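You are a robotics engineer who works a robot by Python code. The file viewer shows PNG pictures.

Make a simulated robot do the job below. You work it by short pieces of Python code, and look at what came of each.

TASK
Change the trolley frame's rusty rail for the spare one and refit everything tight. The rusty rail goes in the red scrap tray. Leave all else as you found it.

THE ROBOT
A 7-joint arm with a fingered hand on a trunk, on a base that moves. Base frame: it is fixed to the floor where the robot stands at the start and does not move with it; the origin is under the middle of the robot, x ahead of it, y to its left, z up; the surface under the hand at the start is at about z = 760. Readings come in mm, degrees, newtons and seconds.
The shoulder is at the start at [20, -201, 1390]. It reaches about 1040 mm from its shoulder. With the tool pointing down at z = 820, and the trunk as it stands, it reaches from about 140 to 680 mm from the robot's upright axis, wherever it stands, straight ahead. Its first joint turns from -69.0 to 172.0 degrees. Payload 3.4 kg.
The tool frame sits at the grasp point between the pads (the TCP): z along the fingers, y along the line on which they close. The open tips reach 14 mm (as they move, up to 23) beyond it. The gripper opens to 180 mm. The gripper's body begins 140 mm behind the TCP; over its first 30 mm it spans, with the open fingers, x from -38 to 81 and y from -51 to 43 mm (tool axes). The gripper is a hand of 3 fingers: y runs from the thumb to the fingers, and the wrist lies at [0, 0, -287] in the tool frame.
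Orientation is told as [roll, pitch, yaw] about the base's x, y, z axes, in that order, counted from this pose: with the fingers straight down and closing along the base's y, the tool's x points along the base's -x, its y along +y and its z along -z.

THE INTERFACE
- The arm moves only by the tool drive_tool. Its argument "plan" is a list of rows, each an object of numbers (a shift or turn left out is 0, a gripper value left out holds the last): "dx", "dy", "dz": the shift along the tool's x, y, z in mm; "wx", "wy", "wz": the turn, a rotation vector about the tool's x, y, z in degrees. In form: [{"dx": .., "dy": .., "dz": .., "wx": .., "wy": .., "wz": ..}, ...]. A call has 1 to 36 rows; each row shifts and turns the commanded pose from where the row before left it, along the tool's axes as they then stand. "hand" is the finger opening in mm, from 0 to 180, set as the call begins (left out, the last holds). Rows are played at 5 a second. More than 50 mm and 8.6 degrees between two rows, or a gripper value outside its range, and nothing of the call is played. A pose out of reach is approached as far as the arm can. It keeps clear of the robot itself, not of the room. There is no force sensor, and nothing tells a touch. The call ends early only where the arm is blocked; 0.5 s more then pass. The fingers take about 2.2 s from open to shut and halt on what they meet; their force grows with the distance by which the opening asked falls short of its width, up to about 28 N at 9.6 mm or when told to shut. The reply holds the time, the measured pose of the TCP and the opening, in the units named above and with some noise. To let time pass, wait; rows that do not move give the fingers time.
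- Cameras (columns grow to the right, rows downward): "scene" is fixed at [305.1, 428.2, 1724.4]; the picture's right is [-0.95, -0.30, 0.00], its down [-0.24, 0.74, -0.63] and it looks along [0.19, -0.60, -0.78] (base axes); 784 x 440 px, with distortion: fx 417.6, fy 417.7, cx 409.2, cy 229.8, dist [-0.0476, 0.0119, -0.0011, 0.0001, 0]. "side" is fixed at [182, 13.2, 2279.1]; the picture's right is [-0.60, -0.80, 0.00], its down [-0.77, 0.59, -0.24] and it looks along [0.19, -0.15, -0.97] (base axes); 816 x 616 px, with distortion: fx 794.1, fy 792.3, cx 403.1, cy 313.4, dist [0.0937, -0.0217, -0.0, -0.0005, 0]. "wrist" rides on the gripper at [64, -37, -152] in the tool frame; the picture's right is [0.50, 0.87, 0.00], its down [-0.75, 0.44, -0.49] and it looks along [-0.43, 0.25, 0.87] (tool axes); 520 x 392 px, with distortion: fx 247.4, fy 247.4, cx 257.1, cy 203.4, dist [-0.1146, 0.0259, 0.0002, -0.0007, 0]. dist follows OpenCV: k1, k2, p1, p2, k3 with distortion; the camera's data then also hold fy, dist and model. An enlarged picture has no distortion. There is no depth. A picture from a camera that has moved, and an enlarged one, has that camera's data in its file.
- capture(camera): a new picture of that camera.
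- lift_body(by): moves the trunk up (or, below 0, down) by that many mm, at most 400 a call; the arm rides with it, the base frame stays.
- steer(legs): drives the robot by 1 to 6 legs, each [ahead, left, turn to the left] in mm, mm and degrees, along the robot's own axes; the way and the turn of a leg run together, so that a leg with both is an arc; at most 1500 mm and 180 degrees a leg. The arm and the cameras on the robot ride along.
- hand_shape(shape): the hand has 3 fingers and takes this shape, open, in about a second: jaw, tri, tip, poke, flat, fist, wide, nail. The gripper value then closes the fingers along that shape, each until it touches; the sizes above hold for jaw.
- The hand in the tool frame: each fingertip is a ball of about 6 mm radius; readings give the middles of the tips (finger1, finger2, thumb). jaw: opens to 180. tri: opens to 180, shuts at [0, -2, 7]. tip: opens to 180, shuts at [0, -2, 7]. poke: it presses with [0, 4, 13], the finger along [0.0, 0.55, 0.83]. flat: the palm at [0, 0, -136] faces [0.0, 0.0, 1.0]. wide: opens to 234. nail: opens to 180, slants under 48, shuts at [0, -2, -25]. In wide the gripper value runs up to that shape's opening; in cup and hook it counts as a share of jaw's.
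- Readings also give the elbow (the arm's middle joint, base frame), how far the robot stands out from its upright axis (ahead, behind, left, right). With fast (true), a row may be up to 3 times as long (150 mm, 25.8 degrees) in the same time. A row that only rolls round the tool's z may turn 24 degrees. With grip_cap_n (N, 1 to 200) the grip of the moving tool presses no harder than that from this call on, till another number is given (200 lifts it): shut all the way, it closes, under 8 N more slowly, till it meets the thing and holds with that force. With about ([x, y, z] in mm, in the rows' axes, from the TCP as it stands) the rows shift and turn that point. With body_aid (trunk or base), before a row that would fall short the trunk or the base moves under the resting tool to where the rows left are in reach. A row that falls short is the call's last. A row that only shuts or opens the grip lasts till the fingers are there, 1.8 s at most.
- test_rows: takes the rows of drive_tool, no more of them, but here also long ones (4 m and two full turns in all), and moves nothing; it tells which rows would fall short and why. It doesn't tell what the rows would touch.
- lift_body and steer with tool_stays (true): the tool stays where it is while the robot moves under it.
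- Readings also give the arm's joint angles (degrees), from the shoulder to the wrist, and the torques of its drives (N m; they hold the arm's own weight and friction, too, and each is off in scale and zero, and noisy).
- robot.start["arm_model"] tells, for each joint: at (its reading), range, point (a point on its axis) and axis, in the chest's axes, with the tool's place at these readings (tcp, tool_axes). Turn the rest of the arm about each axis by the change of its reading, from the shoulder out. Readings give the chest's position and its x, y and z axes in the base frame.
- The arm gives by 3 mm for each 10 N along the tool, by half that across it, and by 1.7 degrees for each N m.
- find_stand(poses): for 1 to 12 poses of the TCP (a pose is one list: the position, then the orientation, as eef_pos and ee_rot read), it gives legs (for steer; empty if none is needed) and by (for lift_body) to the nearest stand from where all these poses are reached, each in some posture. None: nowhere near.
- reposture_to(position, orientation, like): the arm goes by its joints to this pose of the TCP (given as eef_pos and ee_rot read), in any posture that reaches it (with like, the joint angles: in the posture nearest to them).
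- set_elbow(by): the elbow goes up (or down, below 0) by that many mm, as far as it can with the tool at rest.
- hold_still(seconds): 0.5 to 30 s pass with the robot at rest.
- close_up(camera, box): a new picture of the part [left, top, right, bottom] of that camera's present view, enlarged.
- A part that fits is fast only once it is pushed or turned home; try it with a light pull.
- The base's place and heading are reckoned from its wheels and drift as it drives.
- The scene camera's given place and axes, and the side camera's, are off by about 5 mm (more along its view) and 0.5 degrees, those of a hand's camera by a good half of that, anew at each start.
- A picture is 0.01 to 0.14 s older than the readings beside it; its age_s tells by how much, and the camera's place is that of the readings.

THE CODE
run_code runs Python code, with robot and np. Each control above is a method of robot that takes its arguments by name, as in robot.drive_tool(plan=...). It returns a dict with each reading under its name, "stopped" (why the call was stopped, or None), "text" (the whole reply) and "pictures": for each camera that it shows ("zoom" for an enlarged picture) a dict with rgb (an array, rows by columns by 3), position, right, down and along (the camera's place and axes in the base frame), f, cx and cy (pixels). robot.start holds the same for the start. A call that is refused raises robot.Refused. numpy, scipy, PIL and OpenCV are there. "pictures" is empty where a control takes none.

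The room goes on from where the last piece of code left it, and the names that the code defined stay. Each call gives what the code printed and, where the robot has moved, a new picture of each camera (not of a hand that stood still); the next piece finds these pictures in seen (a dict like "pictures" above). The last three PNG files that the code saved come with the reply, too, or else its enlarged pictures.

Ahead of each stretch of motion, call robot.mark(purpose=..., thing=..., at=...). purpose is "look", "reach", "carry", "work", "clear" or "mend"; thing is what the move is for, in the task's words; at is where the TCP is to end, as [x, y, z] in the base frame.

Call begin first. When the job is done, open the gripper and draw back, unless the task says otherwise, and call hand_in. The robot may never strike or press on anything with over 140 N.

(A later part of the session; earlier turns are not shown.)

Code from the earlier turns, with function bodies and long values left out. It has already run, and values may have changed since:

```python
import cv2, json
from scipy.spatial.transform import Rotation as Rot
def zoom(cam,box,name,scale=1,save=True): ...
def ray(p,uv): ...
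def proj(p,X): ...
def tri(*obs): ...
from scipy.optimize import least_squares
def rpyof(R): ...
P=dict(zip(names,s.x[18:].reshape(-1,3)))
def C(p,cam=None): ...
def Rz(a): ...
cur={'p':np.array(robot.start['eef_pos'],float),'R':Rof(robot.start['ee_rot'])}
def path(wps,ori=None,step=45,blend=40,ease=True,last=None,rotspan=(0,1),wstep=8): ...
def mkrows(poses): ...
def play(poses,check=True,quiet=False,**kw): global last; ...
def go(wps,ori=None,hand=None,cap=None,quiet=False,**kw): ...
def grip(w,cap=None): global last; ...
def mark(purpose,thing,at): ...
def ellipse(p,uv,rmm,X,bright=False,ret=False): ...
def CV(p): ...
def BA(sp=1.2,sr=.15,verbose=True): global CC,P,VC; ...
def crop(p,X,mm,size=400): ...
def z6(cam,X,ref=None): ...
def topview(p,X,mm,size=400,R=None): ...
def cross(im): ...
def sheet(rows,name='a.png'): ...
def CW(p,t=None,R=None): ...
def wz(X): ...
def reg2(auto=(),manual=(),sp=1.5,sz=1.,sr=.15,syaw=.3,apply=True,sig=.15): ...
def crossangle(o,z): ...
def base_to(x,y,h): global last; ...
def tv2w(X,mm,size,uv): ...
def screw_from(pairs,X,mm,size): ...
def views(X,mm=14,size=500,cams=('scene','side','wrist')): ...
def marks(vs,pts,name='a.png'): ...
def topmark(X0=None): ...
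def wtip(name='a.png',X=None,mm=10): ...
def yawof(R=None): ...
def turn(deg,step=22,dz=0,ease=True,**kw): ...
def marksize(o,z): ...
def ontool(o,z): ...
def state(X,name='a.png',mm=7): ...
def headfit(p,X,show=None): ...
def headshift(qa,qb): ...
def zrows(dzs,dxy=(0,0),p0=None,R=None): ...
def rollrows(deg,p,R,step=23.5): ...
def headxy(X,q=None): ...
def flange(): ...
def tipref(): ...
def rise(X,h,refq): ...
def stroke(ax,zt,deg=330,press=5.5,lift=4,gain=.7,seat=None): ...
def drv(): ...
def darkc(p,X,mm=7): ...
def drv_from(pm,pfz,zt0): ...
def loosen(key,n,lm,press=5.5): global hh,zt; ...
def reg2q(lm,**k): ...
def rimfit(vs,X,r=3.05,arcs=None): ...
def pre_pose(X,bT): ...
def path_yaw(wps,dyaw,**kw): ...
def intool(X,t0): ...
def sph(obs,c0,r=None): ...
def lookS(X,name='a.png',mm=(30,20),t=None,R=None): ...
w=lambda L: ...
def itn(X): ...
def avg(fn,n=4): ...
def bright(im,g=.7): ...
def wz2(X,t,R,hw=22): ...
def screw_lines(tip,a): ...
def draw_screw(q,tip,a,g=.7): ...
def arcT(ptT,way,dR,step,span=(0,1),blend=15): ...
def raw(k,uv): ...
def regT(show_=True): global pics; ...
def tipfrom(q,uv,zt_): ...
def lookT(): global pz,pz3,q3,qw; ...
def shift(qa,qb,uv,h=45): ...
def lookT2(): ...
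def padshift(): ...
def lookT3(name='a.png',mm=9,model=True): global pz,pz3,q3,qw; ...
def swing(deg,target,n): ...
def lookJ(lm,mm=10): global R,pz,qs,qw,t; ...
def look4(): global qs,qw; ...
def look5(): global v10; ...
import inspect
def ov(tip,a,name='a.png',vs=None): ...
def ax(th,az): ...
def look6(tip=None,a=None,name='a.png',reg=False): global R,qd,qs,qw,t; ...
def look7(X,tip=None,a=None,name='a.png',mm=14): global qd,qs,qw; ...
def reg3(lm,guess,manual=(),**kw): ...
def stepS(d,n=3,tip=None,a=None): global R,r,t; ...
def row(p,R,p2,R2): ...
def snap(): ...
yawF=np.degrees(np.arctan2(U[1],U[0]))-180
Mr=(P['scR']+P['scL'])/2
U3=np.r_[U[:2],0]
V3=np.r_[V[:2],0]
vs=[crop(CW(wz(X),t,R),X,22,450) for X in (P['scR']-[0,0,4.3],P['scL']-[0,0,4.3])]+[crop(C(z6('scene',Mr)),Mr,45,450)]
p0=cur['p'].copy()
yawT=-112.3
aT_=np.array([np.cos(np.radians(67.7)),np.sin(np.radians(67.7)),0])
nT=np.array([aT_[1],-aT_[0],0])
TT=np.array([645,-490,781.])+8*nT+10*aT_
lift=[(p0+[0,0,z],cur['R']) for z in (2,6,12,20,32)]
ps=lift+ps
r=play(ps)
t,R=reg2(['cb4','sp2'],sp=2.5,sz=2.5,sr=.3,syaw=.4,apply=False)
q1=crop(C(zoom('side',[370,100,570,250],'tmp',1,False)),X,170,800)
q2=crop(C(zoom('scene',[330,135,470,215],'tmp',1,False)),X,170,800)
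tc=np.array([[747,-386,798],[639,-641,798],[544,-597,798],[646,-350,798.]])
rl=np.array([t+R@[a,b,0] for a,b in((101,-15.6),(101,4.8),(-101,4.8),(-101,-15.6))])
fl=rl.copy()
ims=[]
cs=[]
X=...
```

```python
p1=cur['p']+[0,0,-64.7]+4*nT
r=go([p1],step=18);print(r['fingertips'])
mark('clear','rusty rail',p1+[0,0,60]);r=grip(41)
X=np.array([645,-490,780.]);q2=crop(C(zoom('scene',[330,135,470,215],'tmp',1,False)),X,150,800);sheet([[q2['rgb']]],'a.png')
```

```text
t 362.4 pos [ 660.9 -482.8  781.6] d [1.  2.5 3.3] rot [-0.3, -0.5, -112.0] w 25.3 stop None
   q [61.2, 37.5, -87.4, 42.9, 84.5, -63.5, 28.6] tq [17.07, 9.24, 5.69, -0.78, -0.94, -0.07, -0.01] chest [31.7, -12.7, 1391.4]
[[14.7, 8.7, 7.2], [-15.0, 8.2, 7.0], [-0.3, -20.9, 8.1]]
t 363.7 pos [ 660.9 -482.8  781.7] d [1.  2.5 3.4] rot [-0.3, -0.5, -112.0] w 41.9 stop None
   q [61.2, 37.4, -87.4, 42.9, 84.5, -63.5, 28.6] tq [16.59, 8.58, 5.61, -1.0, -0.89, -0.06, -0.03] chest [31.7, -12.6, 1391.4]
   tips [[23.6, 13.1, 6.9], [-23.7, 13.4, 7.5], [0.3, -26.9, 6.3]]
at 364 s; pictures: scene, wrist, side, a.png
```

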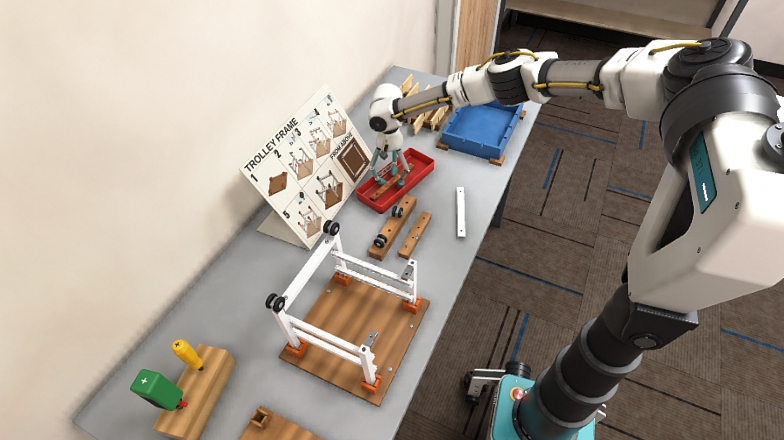

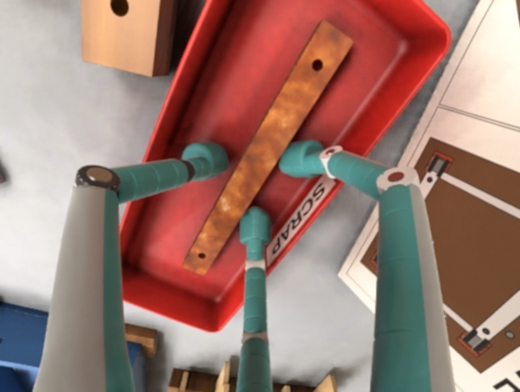

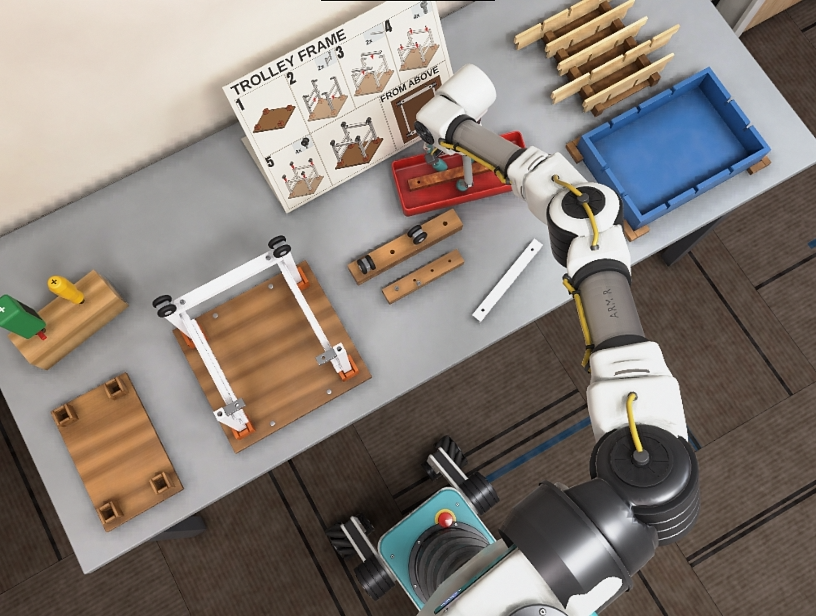

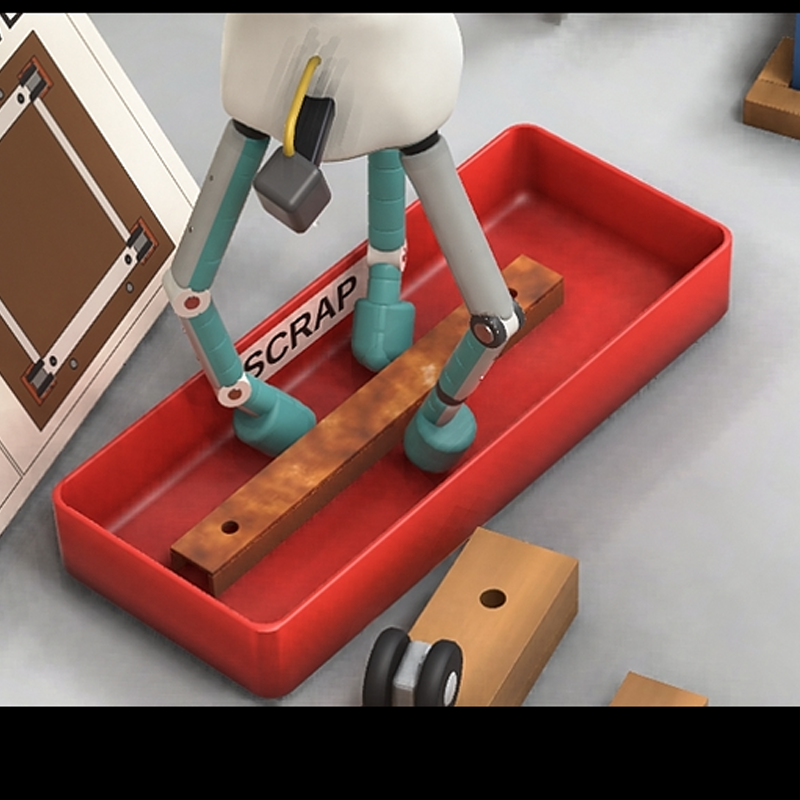

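```python
Ms=(P['sp1']+P['sp2'])/2;ds=P['sp1']-P['sp2'];ds[2]=0;ds/=np.linalg.norm(ds);ns=np.array([ds[1],-ds[0],0]);yawS=np.degrees(np.arctan2(ds[1],ds[0]))-180
GS=Ms+5.4*ns;GS[2]=776.2;print(GS,yawS)
p0=cur['p'].copy()
ps=path([p0+[0,0,85],GS+[0,0,90],GS+[0,0,26]],yawS,blend=[45,50],rotspan=(.2,.85))
mark('reach','spare rail',GS);r=play(ps,hand=48,grip_cap_n=12)
t,R=reg2(['sp1','sp2','sb4','sb3','cb4','sb2'],sp=3,sz=3,sr=.3,syaw=.4,apply=False)
```

```text
[ 420.   -422.85  776.2 ] -76.36181002133046
t 367.2 pos [ 421.3 -419.8  807.5] d [1.3  3.05 5.3 ] rot [-0.7, -0.2, -76.1] w 48.9 stop None
   q [55.8, 73.5, -99.5, 112.3, 60.9, -56.8, 35.1] tq [7.21, 12.09, 8.03, 1.79, -0.76, -0.03, -0.08] chest [31.1, -13.3, 1390.1]
bad sb4 3.2
bad cb4 3.54
reg [-1.07 -1.21  4.32 -0.55  0.5  -0.18] res [ 0.22  0.09 -0.11  0.06 -0.21 -0.02  0.09 -0.09] -> [ 418.93 -424.06  806.52] [ -0.61  -0.42 -76.54]
at 367 s; pictures: scene, wrist, side, 1682_zoom.png, 1683_zoom.png, 1684_zoom.png
```

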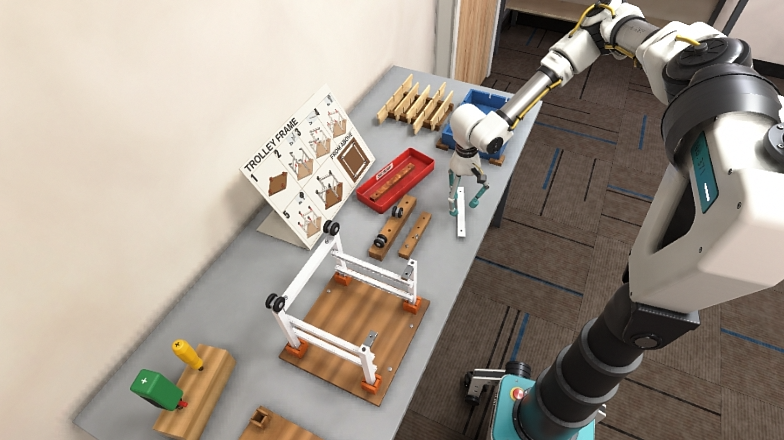

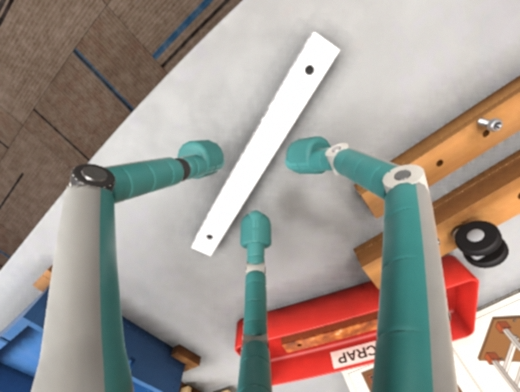

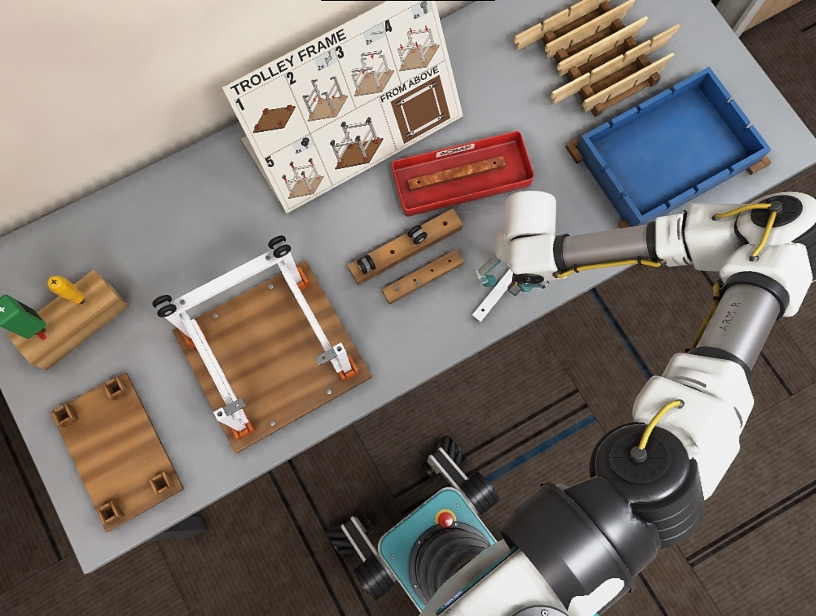

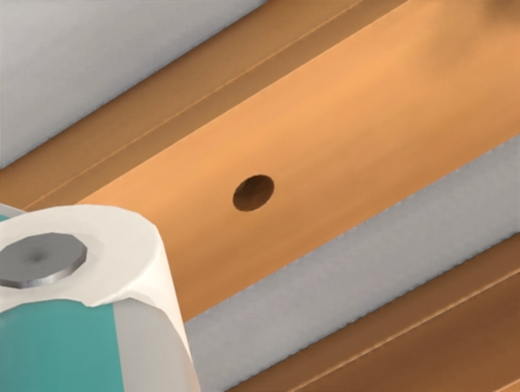

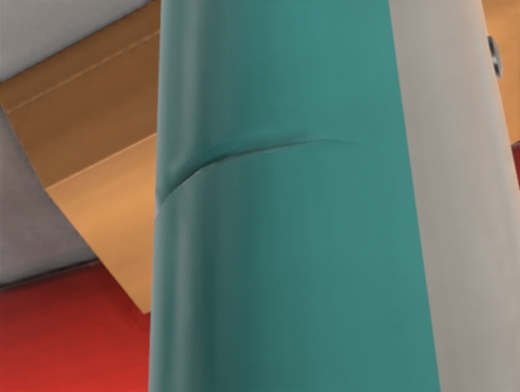

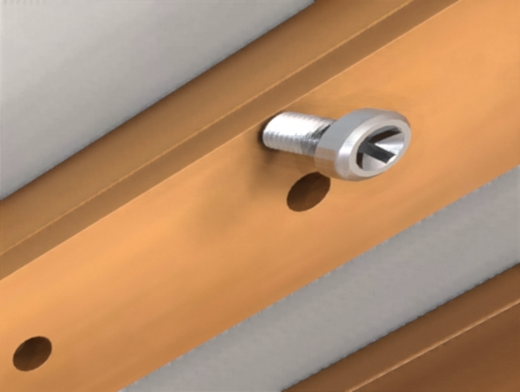

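```python
cur['p']=t.copy();r=go([GS+[0,0,-.3]],step=13)
t,R=reg2(['sp1','sp2','sb3','sb2'],sp=2,sz=2,sr=.3,syaw=.4,apply=False);print(t-GS)
sheet([[seen['wrist']['rgb']]],'a.png')
```

```text
t 368.5 pos [ 423.2 -418.8  776. ] d [3.2  4.05 0.1 ] rot [-0.7, -0.2, -76.1] w 48.9 stop None
   q [53.2, 70.7, -100.1, 108.2, 59.4, -53.9, 35.5] tq [7.29, 12.59, 7.54, 1.81, -0.9, 0.06, 0.01] chest [31.1, -13.3, 1390.1]
skip sb2
reg [-0.38 -0.48 -0.31 -0.7   0.47 -0.26] res [ 0.11  0.09 -0.1   0.03 -0.02 -0.1 ] -> [ 419.62 -423.33  775.59] [ -0.62  -0.57 -76.62]
[-0.38 -0.48 -0.61]
at 369 s; pictures: scene, wrist, side, a.png
```

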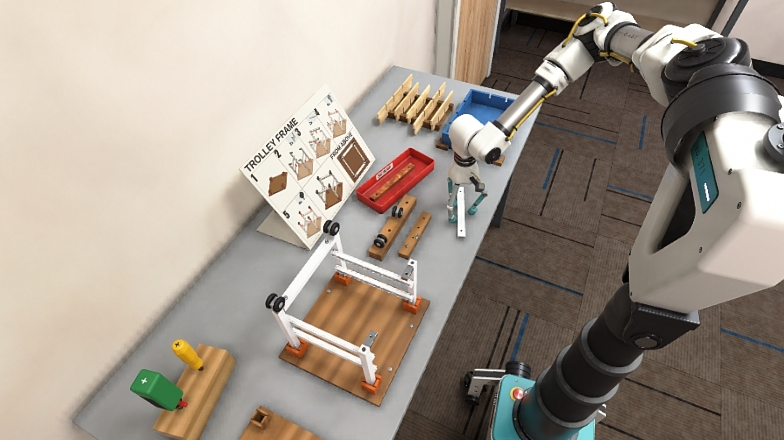

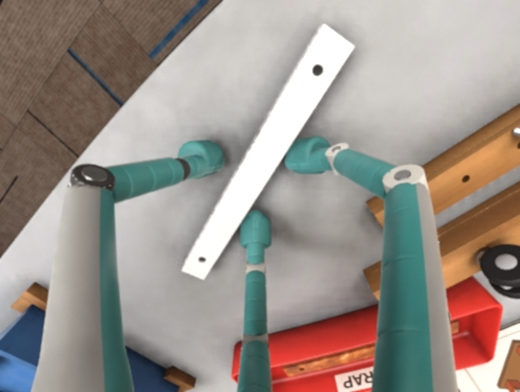

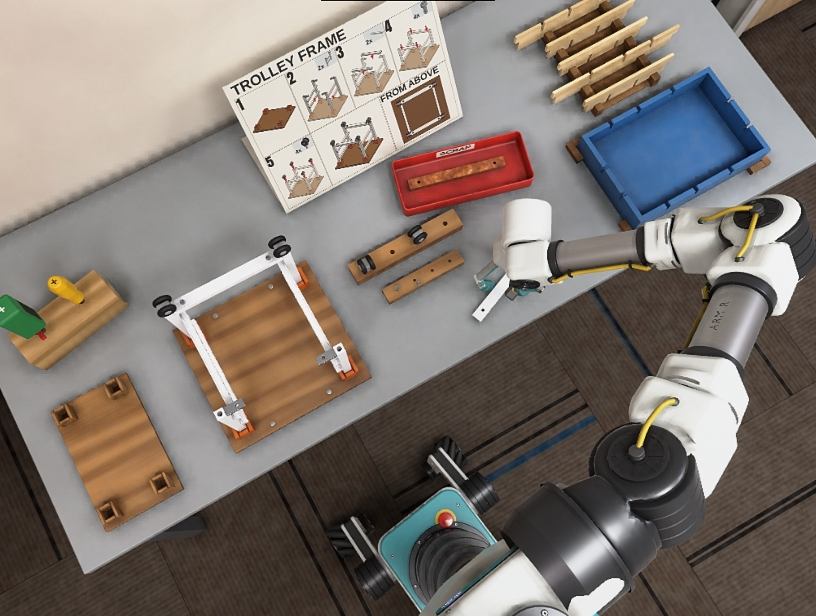

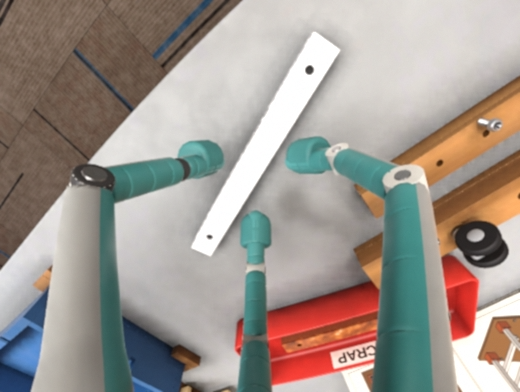

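```python
r=grip(25,12)
p0=cur['p'].copy();GF=Mr+5.6*V3;GF[2]=972.7
lift=[(p0+[0,0,z],cur['R']) for z in (3,10,24)]
cur['p']=lift[-1][0];ps=path([p0+[0,0,190],[462,-200,1035],GF+[0,0,62],GF+[0,0,27]],yawF,blend=[110,90,30],rotspan=(.15,.8));cur['p']=p0
ps=lift+ps
print([p[0].round() for p in ps])
mark('carry','spare rail',GF);r=play(ps);print(r['fingertips'])
```

```text
t 370.2 pos [ 423.3 -418.7  775.8] d [ 3.3   4.15 -0.1 ] rot [-0.7, -0.2, -76.1] w 27.1 stop None
   q [53.2, 70.7, -100.0, 108.2, 59.3, -53.9, 35.5] tq [8.24, 13.68, 7.77, 2.52, -0.64, -0.09, -0.06] chest [31.0, -13.3, 1390.1]
   tips [[5.4, 8.0, 4.4], [-5.3, 8.2, 3.9], [-0.5, -19.3, 6.0]]
[array([ 420., -423.,  779.]), array([ 420., -423.,  786.]), array([ 420., -423.,  800.]), array([ 420., -423.,  817.]), array([ 420., -423.,  852.]), array([ 420., -422.,  895.]), array([ 423., -409.,  936.]), array([ 428., -381.,  968.]), array([ 435., -343.,  989.]), array([ 443., -303., 1003.]), array([ 450., -262., 1015.]), array([ 457., -220., 1025.]), array([ 462., -178., 1031.]), array([ 467., -135., 1034.]), array([ 470.,  -92., 1035.]), array([ 474.,  -48., 1035.]), array([ 477.,   -5., 1035.]), array([ 480.,   32., 1032.]), array([ 481.,   43., 1012.]), array([ 481.,   43., 1000.])]
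t 375.0 pos [481.9  47.5 998.1] d [ 1.25  4.79 -1.6 ] rot [-0.2, -0.1, -97.3] w 26.0 stop None
   q [72.7, 20.7, -89.0, 114.3, 73.2, -92.1, 100.9] tq [14.86, -0.3, 10.5, 2.16, -0.98, -0.15, -0.02] chest [31.7, -8.0, 1393.8]
[[11.8, 8.7, 4.9], [-9.5, 9.5, 6.4], [-0.3, -20.6, 6.8]]
at 375 s; pictures: scene, wrist, side
```

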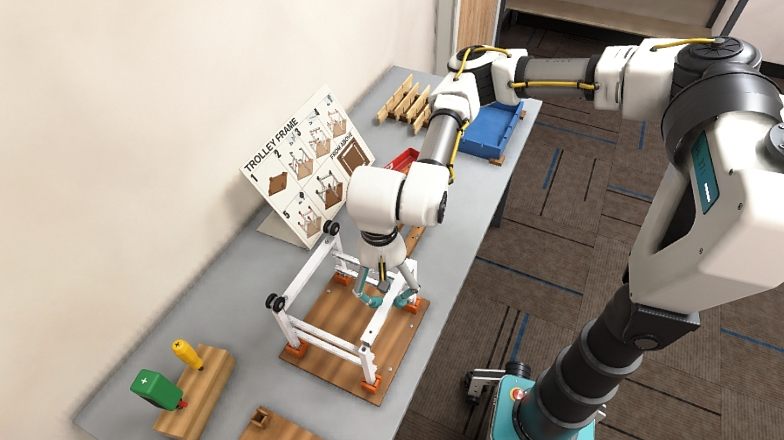

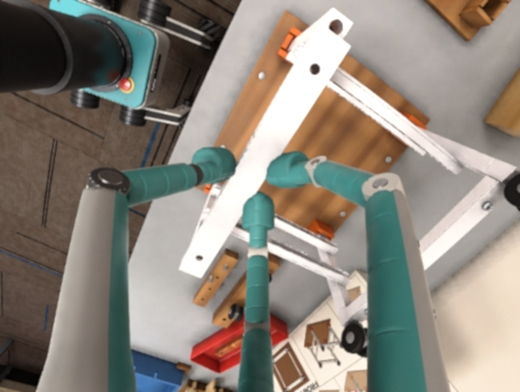

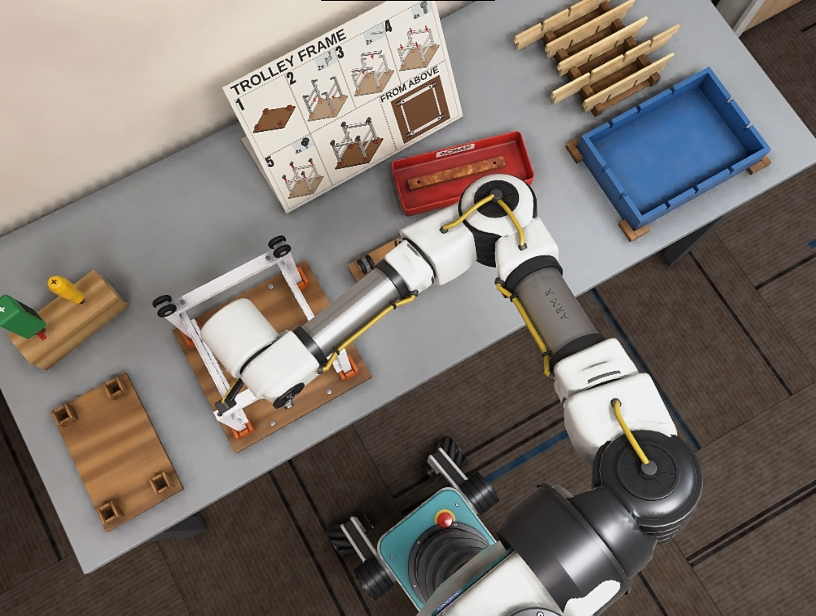

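```python
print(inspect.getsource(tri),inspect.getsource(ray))
t,R=reg2(['bolt3','bolt2','bolt1','sb3','sb4','sb2'],sp=3,sz=3,sr=.3,syaw=.4,apply=False)
def railpose(t,R,guess,cams=('wrist','scene','side'),name='a.png'):
    obs=[];ims=[]
    for j,X in enumerate(guess):
        rw=[]
        for cam in cams:
            q=CW(wz(X),t,R) if cam=='wrist' else C(avg(lambda:z6(cam,X),2))
            uv,e,E=ellipse(q,proj(q,X),3.1,X,ret=True);print(j,cam,round(e,2),(uv-proj(q,X)).round(1),end='; ')
            if e<.45: obs.append((j,cam,q,uv))
            c=crop(q,X,22,320);s=c['f']/q['f'];im=c['rgb'].copy();u=(uv-[q['cx'],q['cy']])*s+[c['cx'],c['cy']];cv2.drawMarker(im,(int(round(u[0])),int(round(u[1]))),(255,0,0),cv2.MARKER_CROSS,7,1);rw.append(im)
        ims.append(rw)
    sheet(ims,name)
    def f(x):
        X=x.reshape(2,3);return np.r_[np.concatenate([(proj(q,X[j])-uv)/q['f']*np.linalg.norm(X[j]-q['position'])/.15 for j,cam,q,uv in obs]),(np.linalg.norm(X[0]-X[1])-160.15)/.1,(x-np.ravel(guess))/10]
    s=least_squares(f,np.ravel(guess),loss='soft_l1');print('\nres',(s.fun[:-6]*.15).round(2));return s.x.reshape(2,3)
g=[t+R@[-80,-5.6,0],t+R@[80,-5.6,0]]
H=railpose(t,R,g);print(H)
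for h,k in zip(H,('scR','scL')): d=h-P[k];print(k,'u',d@U3,'v',d@V3,'z',h[2]-972.7)
```

```text
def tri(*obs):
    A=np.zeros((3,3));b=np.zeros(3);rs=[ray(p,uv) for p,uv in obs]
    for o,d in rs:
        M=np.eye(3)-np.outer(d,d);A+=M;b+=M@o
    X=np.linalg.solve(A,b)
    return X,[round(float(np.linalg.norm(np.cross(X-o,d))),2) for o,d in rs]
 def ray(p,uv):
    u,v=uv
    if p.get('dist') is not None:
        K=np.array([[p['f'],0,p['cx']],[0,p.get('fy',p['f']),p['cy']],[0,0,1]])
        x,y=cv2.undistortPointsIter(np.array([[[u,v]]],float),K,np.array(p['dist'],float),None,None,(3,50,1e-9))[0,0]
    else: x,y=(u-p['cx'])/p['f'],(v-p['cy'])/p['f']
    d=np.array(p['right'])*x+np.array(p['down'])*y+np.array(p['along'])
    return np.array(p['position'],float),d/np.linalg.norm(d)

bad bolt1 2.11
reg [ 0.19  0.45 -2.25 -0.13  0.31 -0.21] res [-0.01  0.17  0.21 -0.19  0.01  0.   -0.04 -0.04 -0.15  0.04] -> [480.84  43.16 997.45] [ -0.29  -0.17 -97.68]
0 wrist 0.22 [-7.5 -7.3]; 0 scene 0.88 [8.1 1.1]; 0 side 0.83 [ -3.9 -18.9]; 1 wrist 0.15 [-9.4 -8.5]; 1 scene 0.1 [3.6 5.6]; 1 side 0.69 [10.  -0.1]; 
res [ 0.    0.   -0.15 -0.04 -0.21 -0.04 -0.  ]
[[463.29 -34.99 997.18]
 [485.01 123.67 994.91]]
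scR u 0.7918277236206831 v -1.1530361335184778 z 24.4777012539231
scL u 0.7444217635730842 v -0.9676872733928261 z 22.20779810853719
at 375 s; pictures: a.png
```

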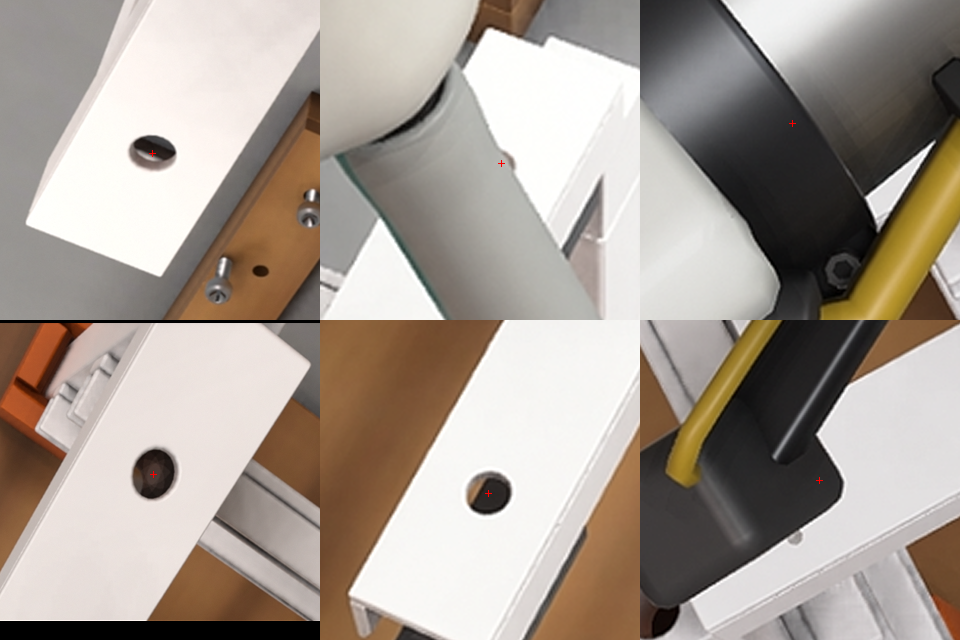

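```python
HT=[R.T@(h-t) for h in H];print(HT)
def rail_move(H,dz,ff=np.zeros(3),level=True):
    c=H.mean(0);tgt=np.r_[Mr[:2],972.7+dz]+ff;d=H[1]-H[0];d/=np.linalg.norm(d);want=U3/np.linalg.norm(U3)
    if not level: want=want+[0,0,d[2]];want/=np.linalg.norm(want)
    dR=Rot.from_rotvec(np.cross(d,want)).as_matrix()
    return cur['p']+(tgt+dR@(t-c))-t,dR@cur['R']
p1,R1=rail_move(H,15.0,ff=.4*U3);print(p1-cur['p'],rpyof(R1))
r=go([p1],R1,step=4);print(r['fingertips'])
t,R=reg2(['bolt3','bolt2','sb3','sb4','sb2'],sp=3,sz=3,sr=.4,syaw=.4,apply=False)
H=railpose(t,R,[t+R@h for h in HT],cams=('wrist','scene'))
for h,k in zip(H,('scR','scL')): d=h-P[k];print(k,'u',d@U3,'v',d@V3,'z',h[2]-972.7)
def rail_lines(H,roll=0):
    c=H.mean(0);d=(H[1]-H[0]);d/=np.linalg.norm(d);n=np.cross(d,[0,0,1.]);n/=np.linalg.norm(n);z=np.cross(n,d);n,z=[Rot.from_rotvec(d*np.radians(roll)).apply(v) for v in(n,z)]
    F=lambda a,b,h:c+a*d+b*n+h*z
    return [np.array([F(101,10.25,0),F(101,-10.25,0),F(-101,-10.25,0),F(-101,10.25,0),F(101,10.25,0)])]+[np.array([F(a,10.25,-13),F(a,10.25,0),F(a,-10.25,0),F(a,-10.25,-13)]) for a in(101,-101)]
def show_rail(H,name='b.png'):
    ims=[]
    for X in (H[0]-15*U3-[0,0,8],H[1]+15*U3-[0,0,8]):
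        for cam in('scene','wrist'):
            q=crop(CW(wz(X),t,R) if cam=='wrist' else C(avg(lambda:z6(cam,X),3)),X,24,480);im=bright(q['rgb'],1.6).copy()
            for L in rail_lines(H): cv2.polylines(im,[(proj(q,L)*16).astype(np.int32)],False,(255,0,0),1,cv2.LINE_AA,4)
            ims.append(im)
    sheet([ims],name)
show_rail(H)
```

```text
[array([-79.79,  -6.95,   0.55]), array([80.35, -6.61,  2.34])]
[ 1.01 -0.48 -8.35] [  0.     0.81 -97.14]
t 376.3 pos [484.7  45.8 988.2] d [ 3.04  3.57 -3.15] rot [-0.2, 0.6, -97.1] w 26.4 stop None
   q [72.0, 21.0, -89.4, 113.9, 72.1, -91.0, 99.9] tq [14.93, -0.21, 9.97, 2.78, -1.21, 0.07, 0.03] chest [31.6, -8.3, 1393.8]
[[13.1, 10.1, 5.3], [-12.3, 9.6, 5.2], [-0.3, -20.6, 6.8]]
reg [ 1.83  0.52 -1.9  -0.2   0.25 -0.27] res [-0.01  0.16  0.22 -0.17 -0.04 -0.12  0.02  0.04 -0.16  0.07] -> [483.49  42.74 989.45] [ -0.22   0.58 -97.41]
0 wrist 0.21 [-0.7 -8.2]; 0 scene 1.04 [-0.1 -6.1]; 1 wrist 0.17 [7.3 6.2]; 1 scene 0.12 [-1.9 -1. ]; 
res [-0.    0.   -0.13 -0.04 -0.17 -0.03 -0.  ]
scR u 0.6317091410499426 v 1.4810076181359146 z 13.856393720710457
scL u 0.5908140512168693 v 2.280096895063045 z 15.086554963147705
at 376 s; pictures: scene, wrist, side, a.png, b.png
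```

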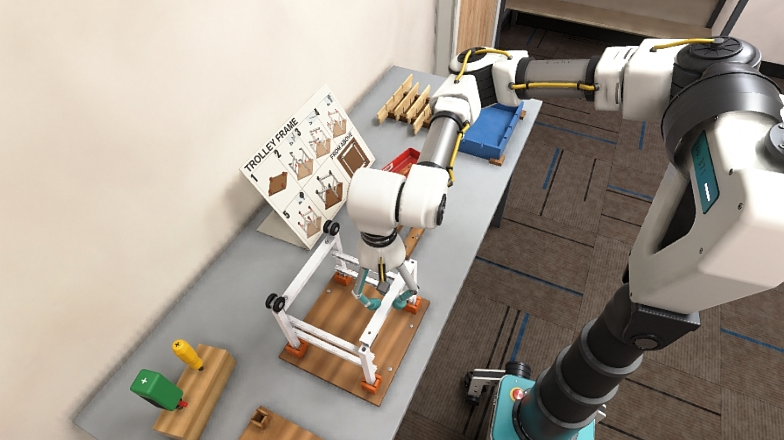

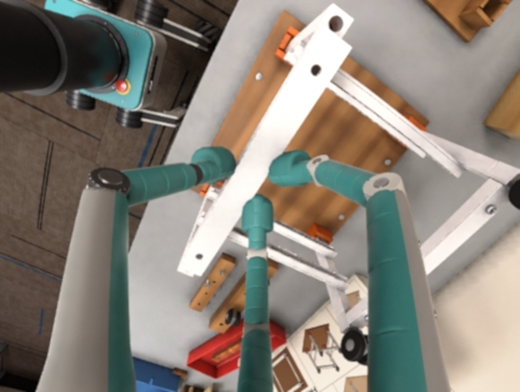

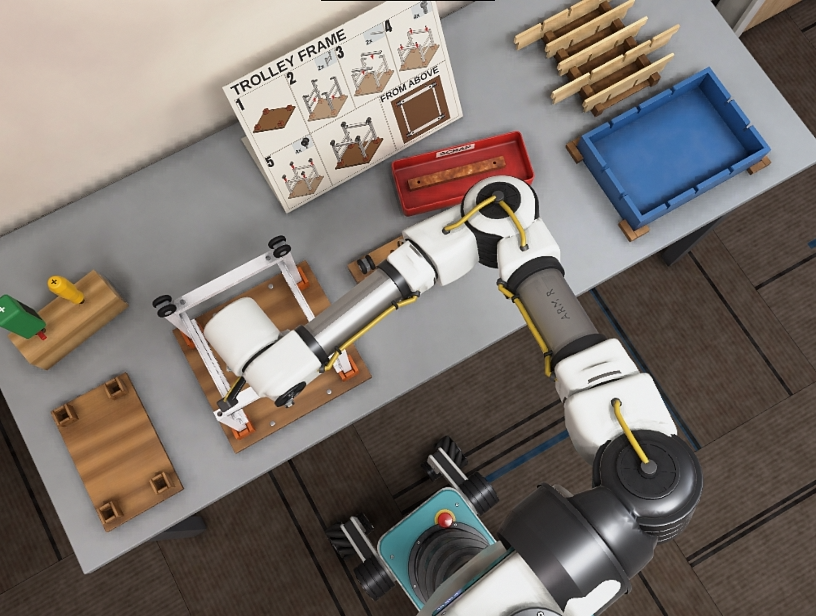

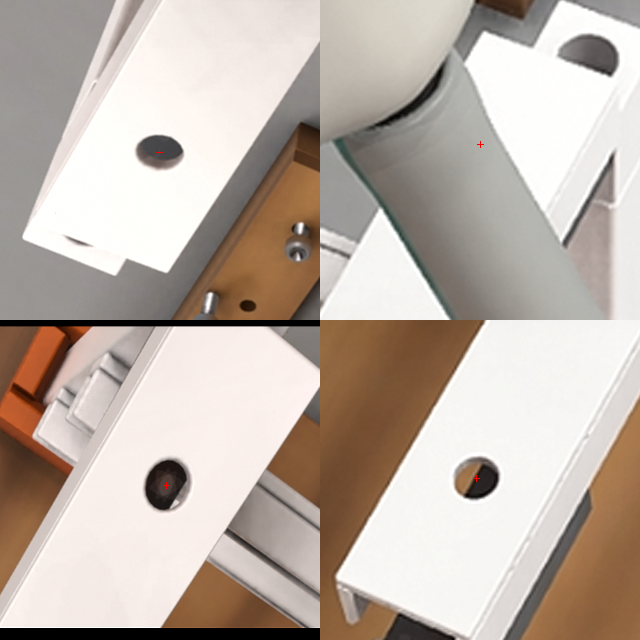

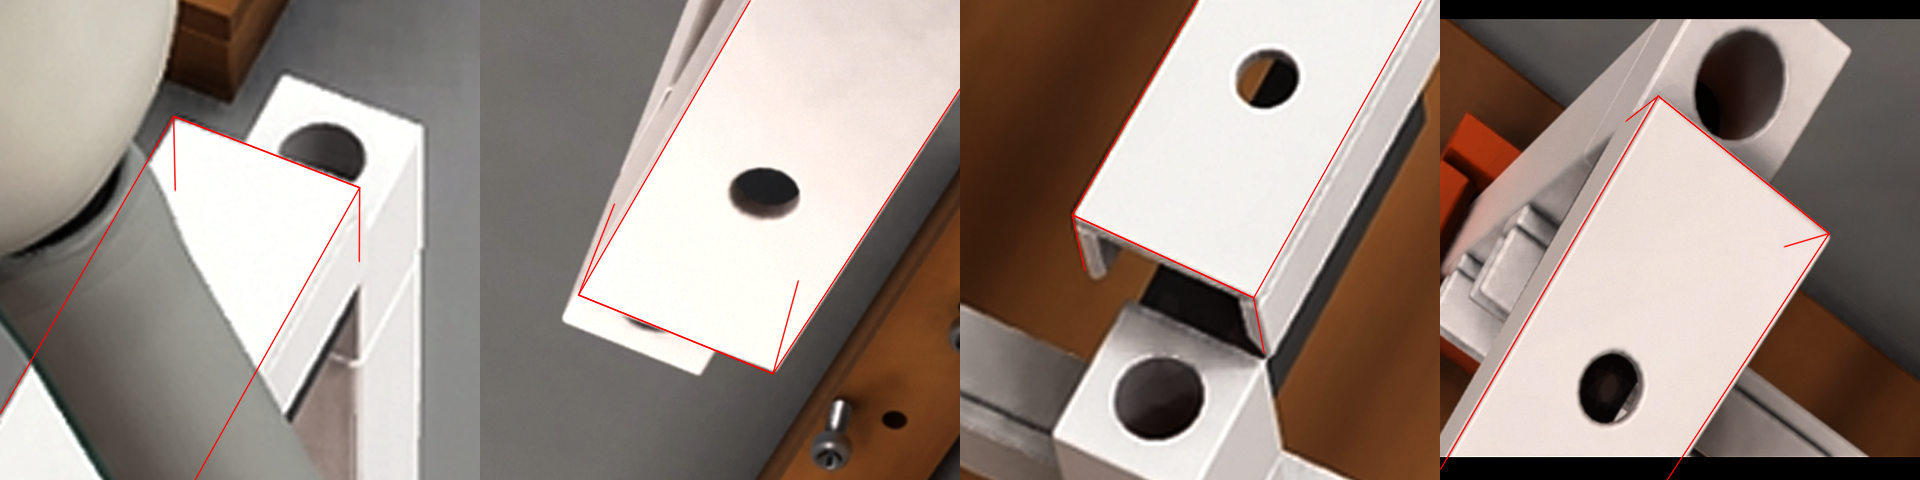

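```python
HT=[R.T@(h-t) for h in H]
p1,R1=rail_move(H,12.6,ff=.2*V3+.1*U3);print(p1-cur['p'],rpyof(R1))
p0=cur['p'].copy();r=play([(p0+(p1-p0)*[.7,.7,.2],R1),(p0+(p1-p0)*[1,1,.6],R1),(p1,R1)]);print(r['fingertips'])
def chk_rail():
    global t,R,H
    t,R=reg2(['bolt3','bolt2','sb3','sb4','sb2'],sp=3,sz=3,sr=.4,syaw=.4,apply=False)
    H=railpose(t,R,[t+R@h for h in HT],cams=('wrist','scene'),name='tmp.png')
    for h,k in zip(H,('scR','scL')): d=h-P[k];print(k,'u',round(d@U3,2),'v',round(d@V3,2),'z',round(h[2]-972.7,2))
    show_rail(H)
chk_rail()
```

```text
[-1.72 -0.21 -1.87] [ -0.     0.37 -96.59]
t 377.6 pos [482.4  46.7 988.8] d [ 2.46  4.68 -0.68] rot [-0.6, 0.0, -96.7] w 24.5 stop None
   q [72.0, 20.7, -89.6, 113.5, 72.4, -91.3, 99.4] tq [14.95, -0.18, 10.37, 2.46, -1.08, 0.0, 0.0] chest [31.7, -8.2, 1393.8]
[[10.4, 9.3, 6.1], [-9.2, 8.9, 6.1], [-0.3, -20.6, 6.8]]
reg [ 2.16  0.17 -1.46 -0.31  0.57 -0.33] res [ 0.02  0.1   0.1  -0.14  0.02 -0.03  0.02 -0.04 -0.17  0.11] -> [482.1   42.19 988.02] [ -0.53  -0.   -96.92]
0 wrist 0.28 [7.8 8.8]; 0 scene 0.0 [-31533.   -5480.6]; 1 wrist 0.3 [-8.1 -5.5]; 1 scene 0.19 [3.3 3.8]; 
res [  51.72 -157.01   -0.      0.01 -123.87  317.53    0.02  -37.91    0.16]
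scR u 474.25 v -97.39 z 760.05
scL u 211.96 v -172.65 z 661.55
at 378 s; pictures: scene, wrist, side, tmp.png, b.png
```

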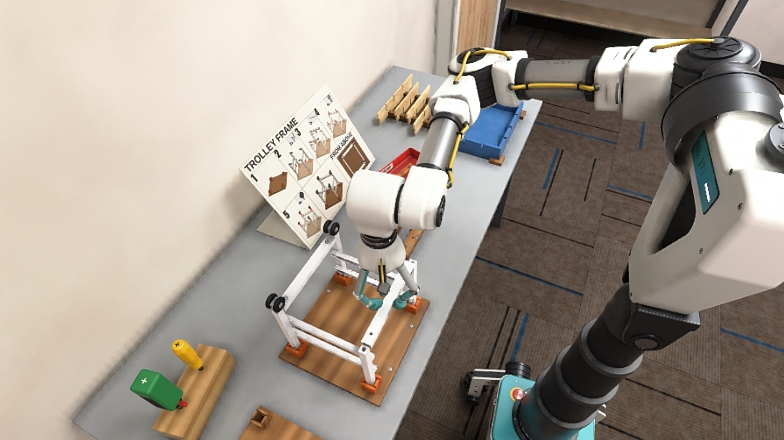

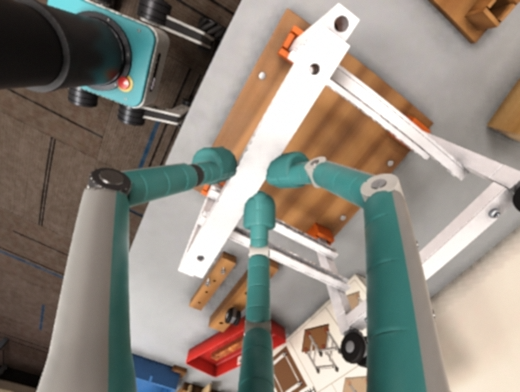

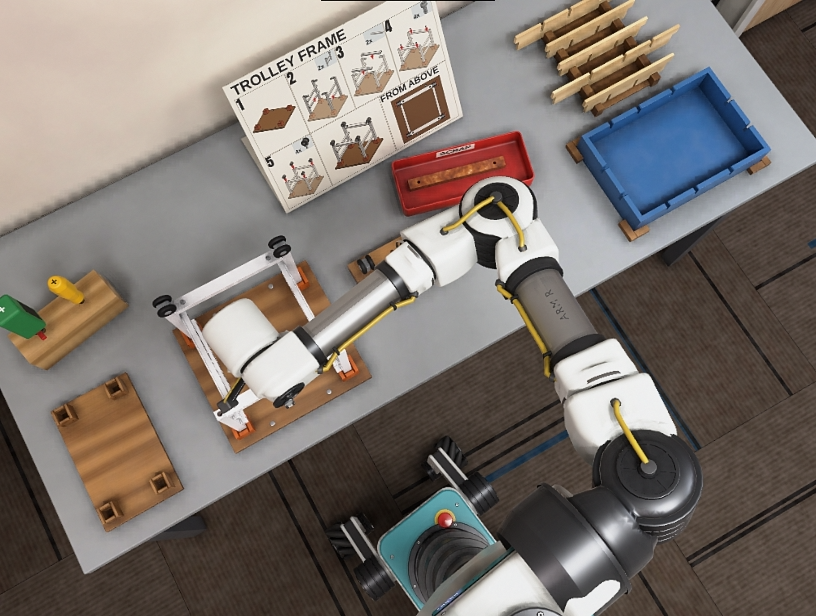

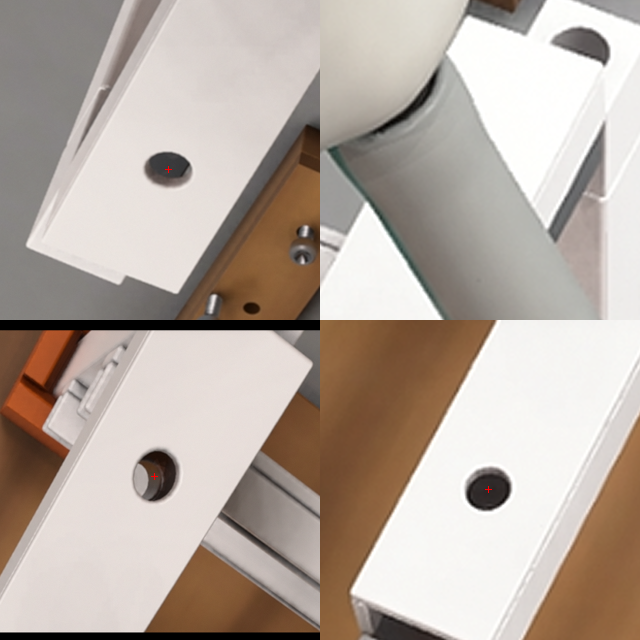

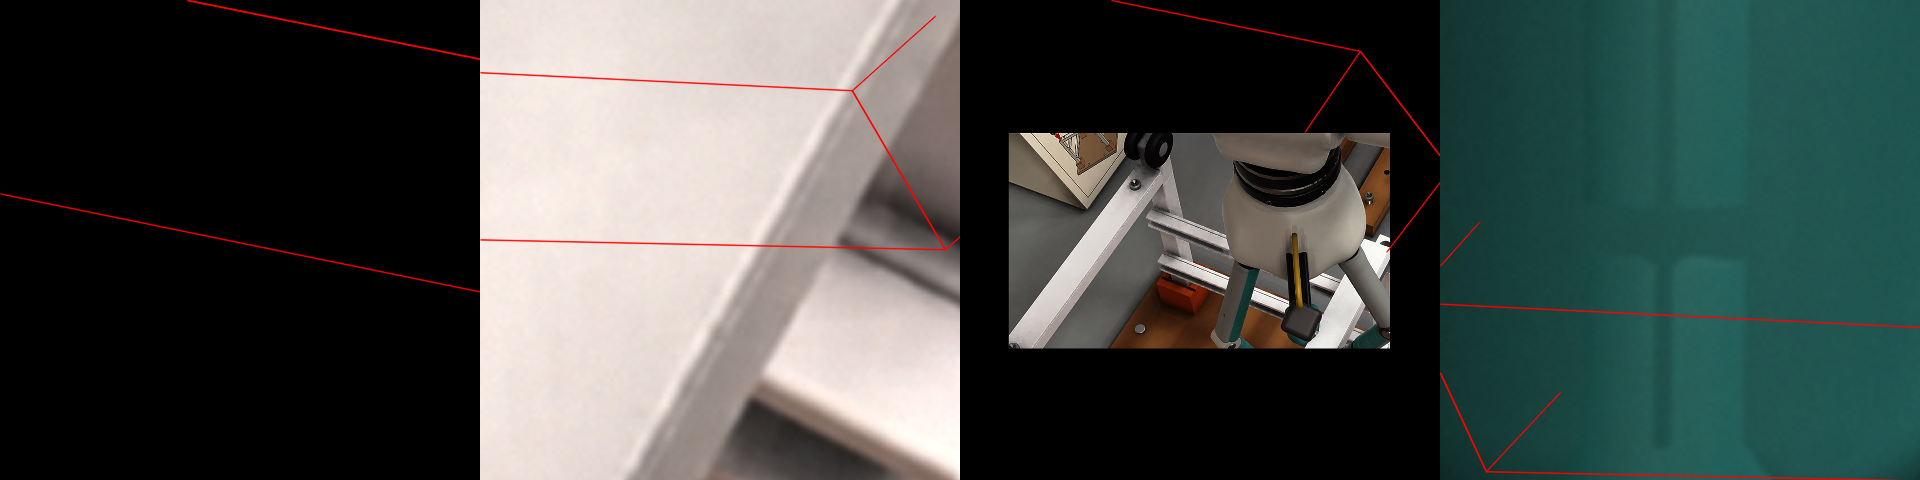

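```python
src=inspect.getsource(railpose).replace("if e<.45:","if e<.45 and np.linalg.norm(uv-proj(q,X))<30 and not(j==0 and cam=='scene'):");exec(src)
chk_rail()
```

```text
reg [ 2.14  0.18 -1.47 -0.31  0.57 -0.32] res [ 0.03  0.1   0.1  -0.14  0.01 -0.03  0.03 -0.04 -0.18  0.11] -> [482.08  42.19 988.01] [ -0.53  -0.   -96.92]
0 wrist 0.26 [7.8 8.8]; 0 scene 0.64 [-1.4 -4.7]; 1 wrist 0.23 [-8.4 -5.8]; 1 scene 0.16 [3.2 3.7]; 
res [-0.   -0.   -0.11 -0.03 -0.15 -0.03  0.  ]
scR u -0.01 v 2.23 z 14.45
scL u -0.09 v -0.68 z 11.25
at 378 s; pictures: tmp.png, b.png
```

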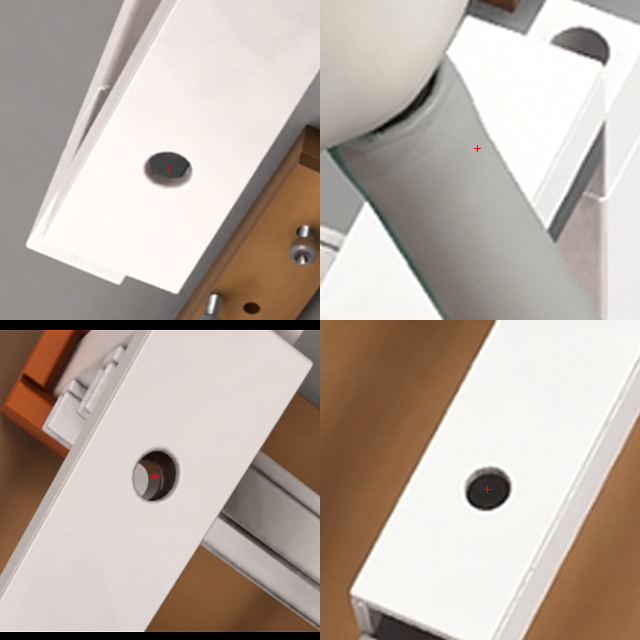

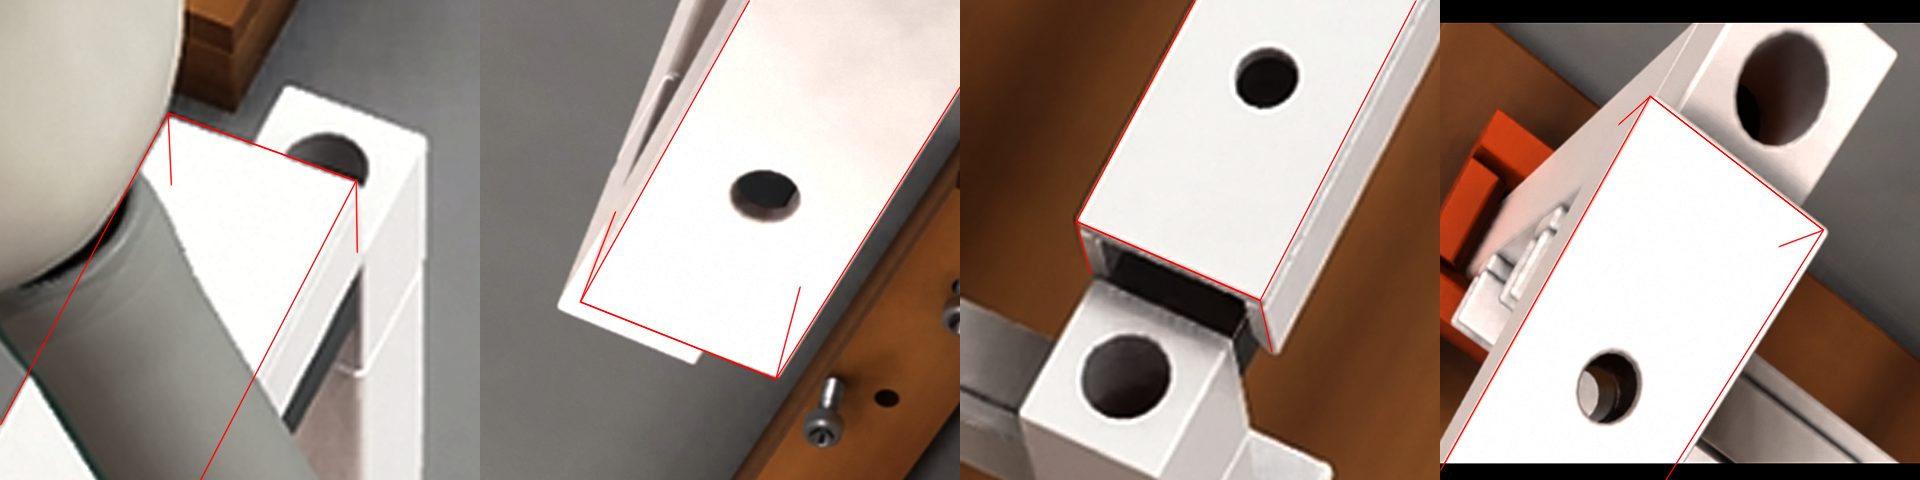

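```python
HT=[R.T@(h-t) for h in H]
p0=cur['p'].copy();R1=Rz(-.85)@cur['R'];d=-.7*V3+.2*U3
r=play([(p0+d*.8+[0,0,-.3],R1),(p0+d+[0,0,-1.6],R1),(p0+d+[0,0,-3.5],R1)]);print(r['fingertips'])
chk_rail()
```

```text
t 378.9 pos [482.   46.4 984.4] d [ 2.73  4.09 -1.58] rot [-0.5, 0.1, -97.1] w 25.0 stop None
   q [71.6, 20.7, -89.7, 113.4, 72.0, -91.1, 99.9] tq [15.09, -1.14, 10.17, 2.56, -1.03, 0.0, -0.03] chest [31.7, -8.2, 1393.8]
[[12.4, 9.6, 6.2], [-11.5, 8.6, 6.5], [-0.3, -20.6, 6.8]]
reg [ 2.02  0.27 -2.13 -0.32  0.55  0.  ] res [ 0.02  0.09  0.09 -0.13 -0.   -0.    0.02 -0.04 -0.13  0.07] -> [481.29  42.57 983.86] [ -0.51  -0.01 -97.44]
0 wrist 0.17 [ -0.8 -19.8]; 0 scene 0.78 [2.8 2.3]; 1 wrist 0.23 [6.2 0.8]; 1 scene 0.15 [-0.4 -5.8]; 
res [-0.    0.   -0.03 -0.01 -0.03 -0.01 -0.  ]
scR u 0.17 v -0.25 z 6.51
scL u 0.07 v -0.88 z 11.09
at 379 s; pictures: scene, wrist, side, tmp.png, b.png
```

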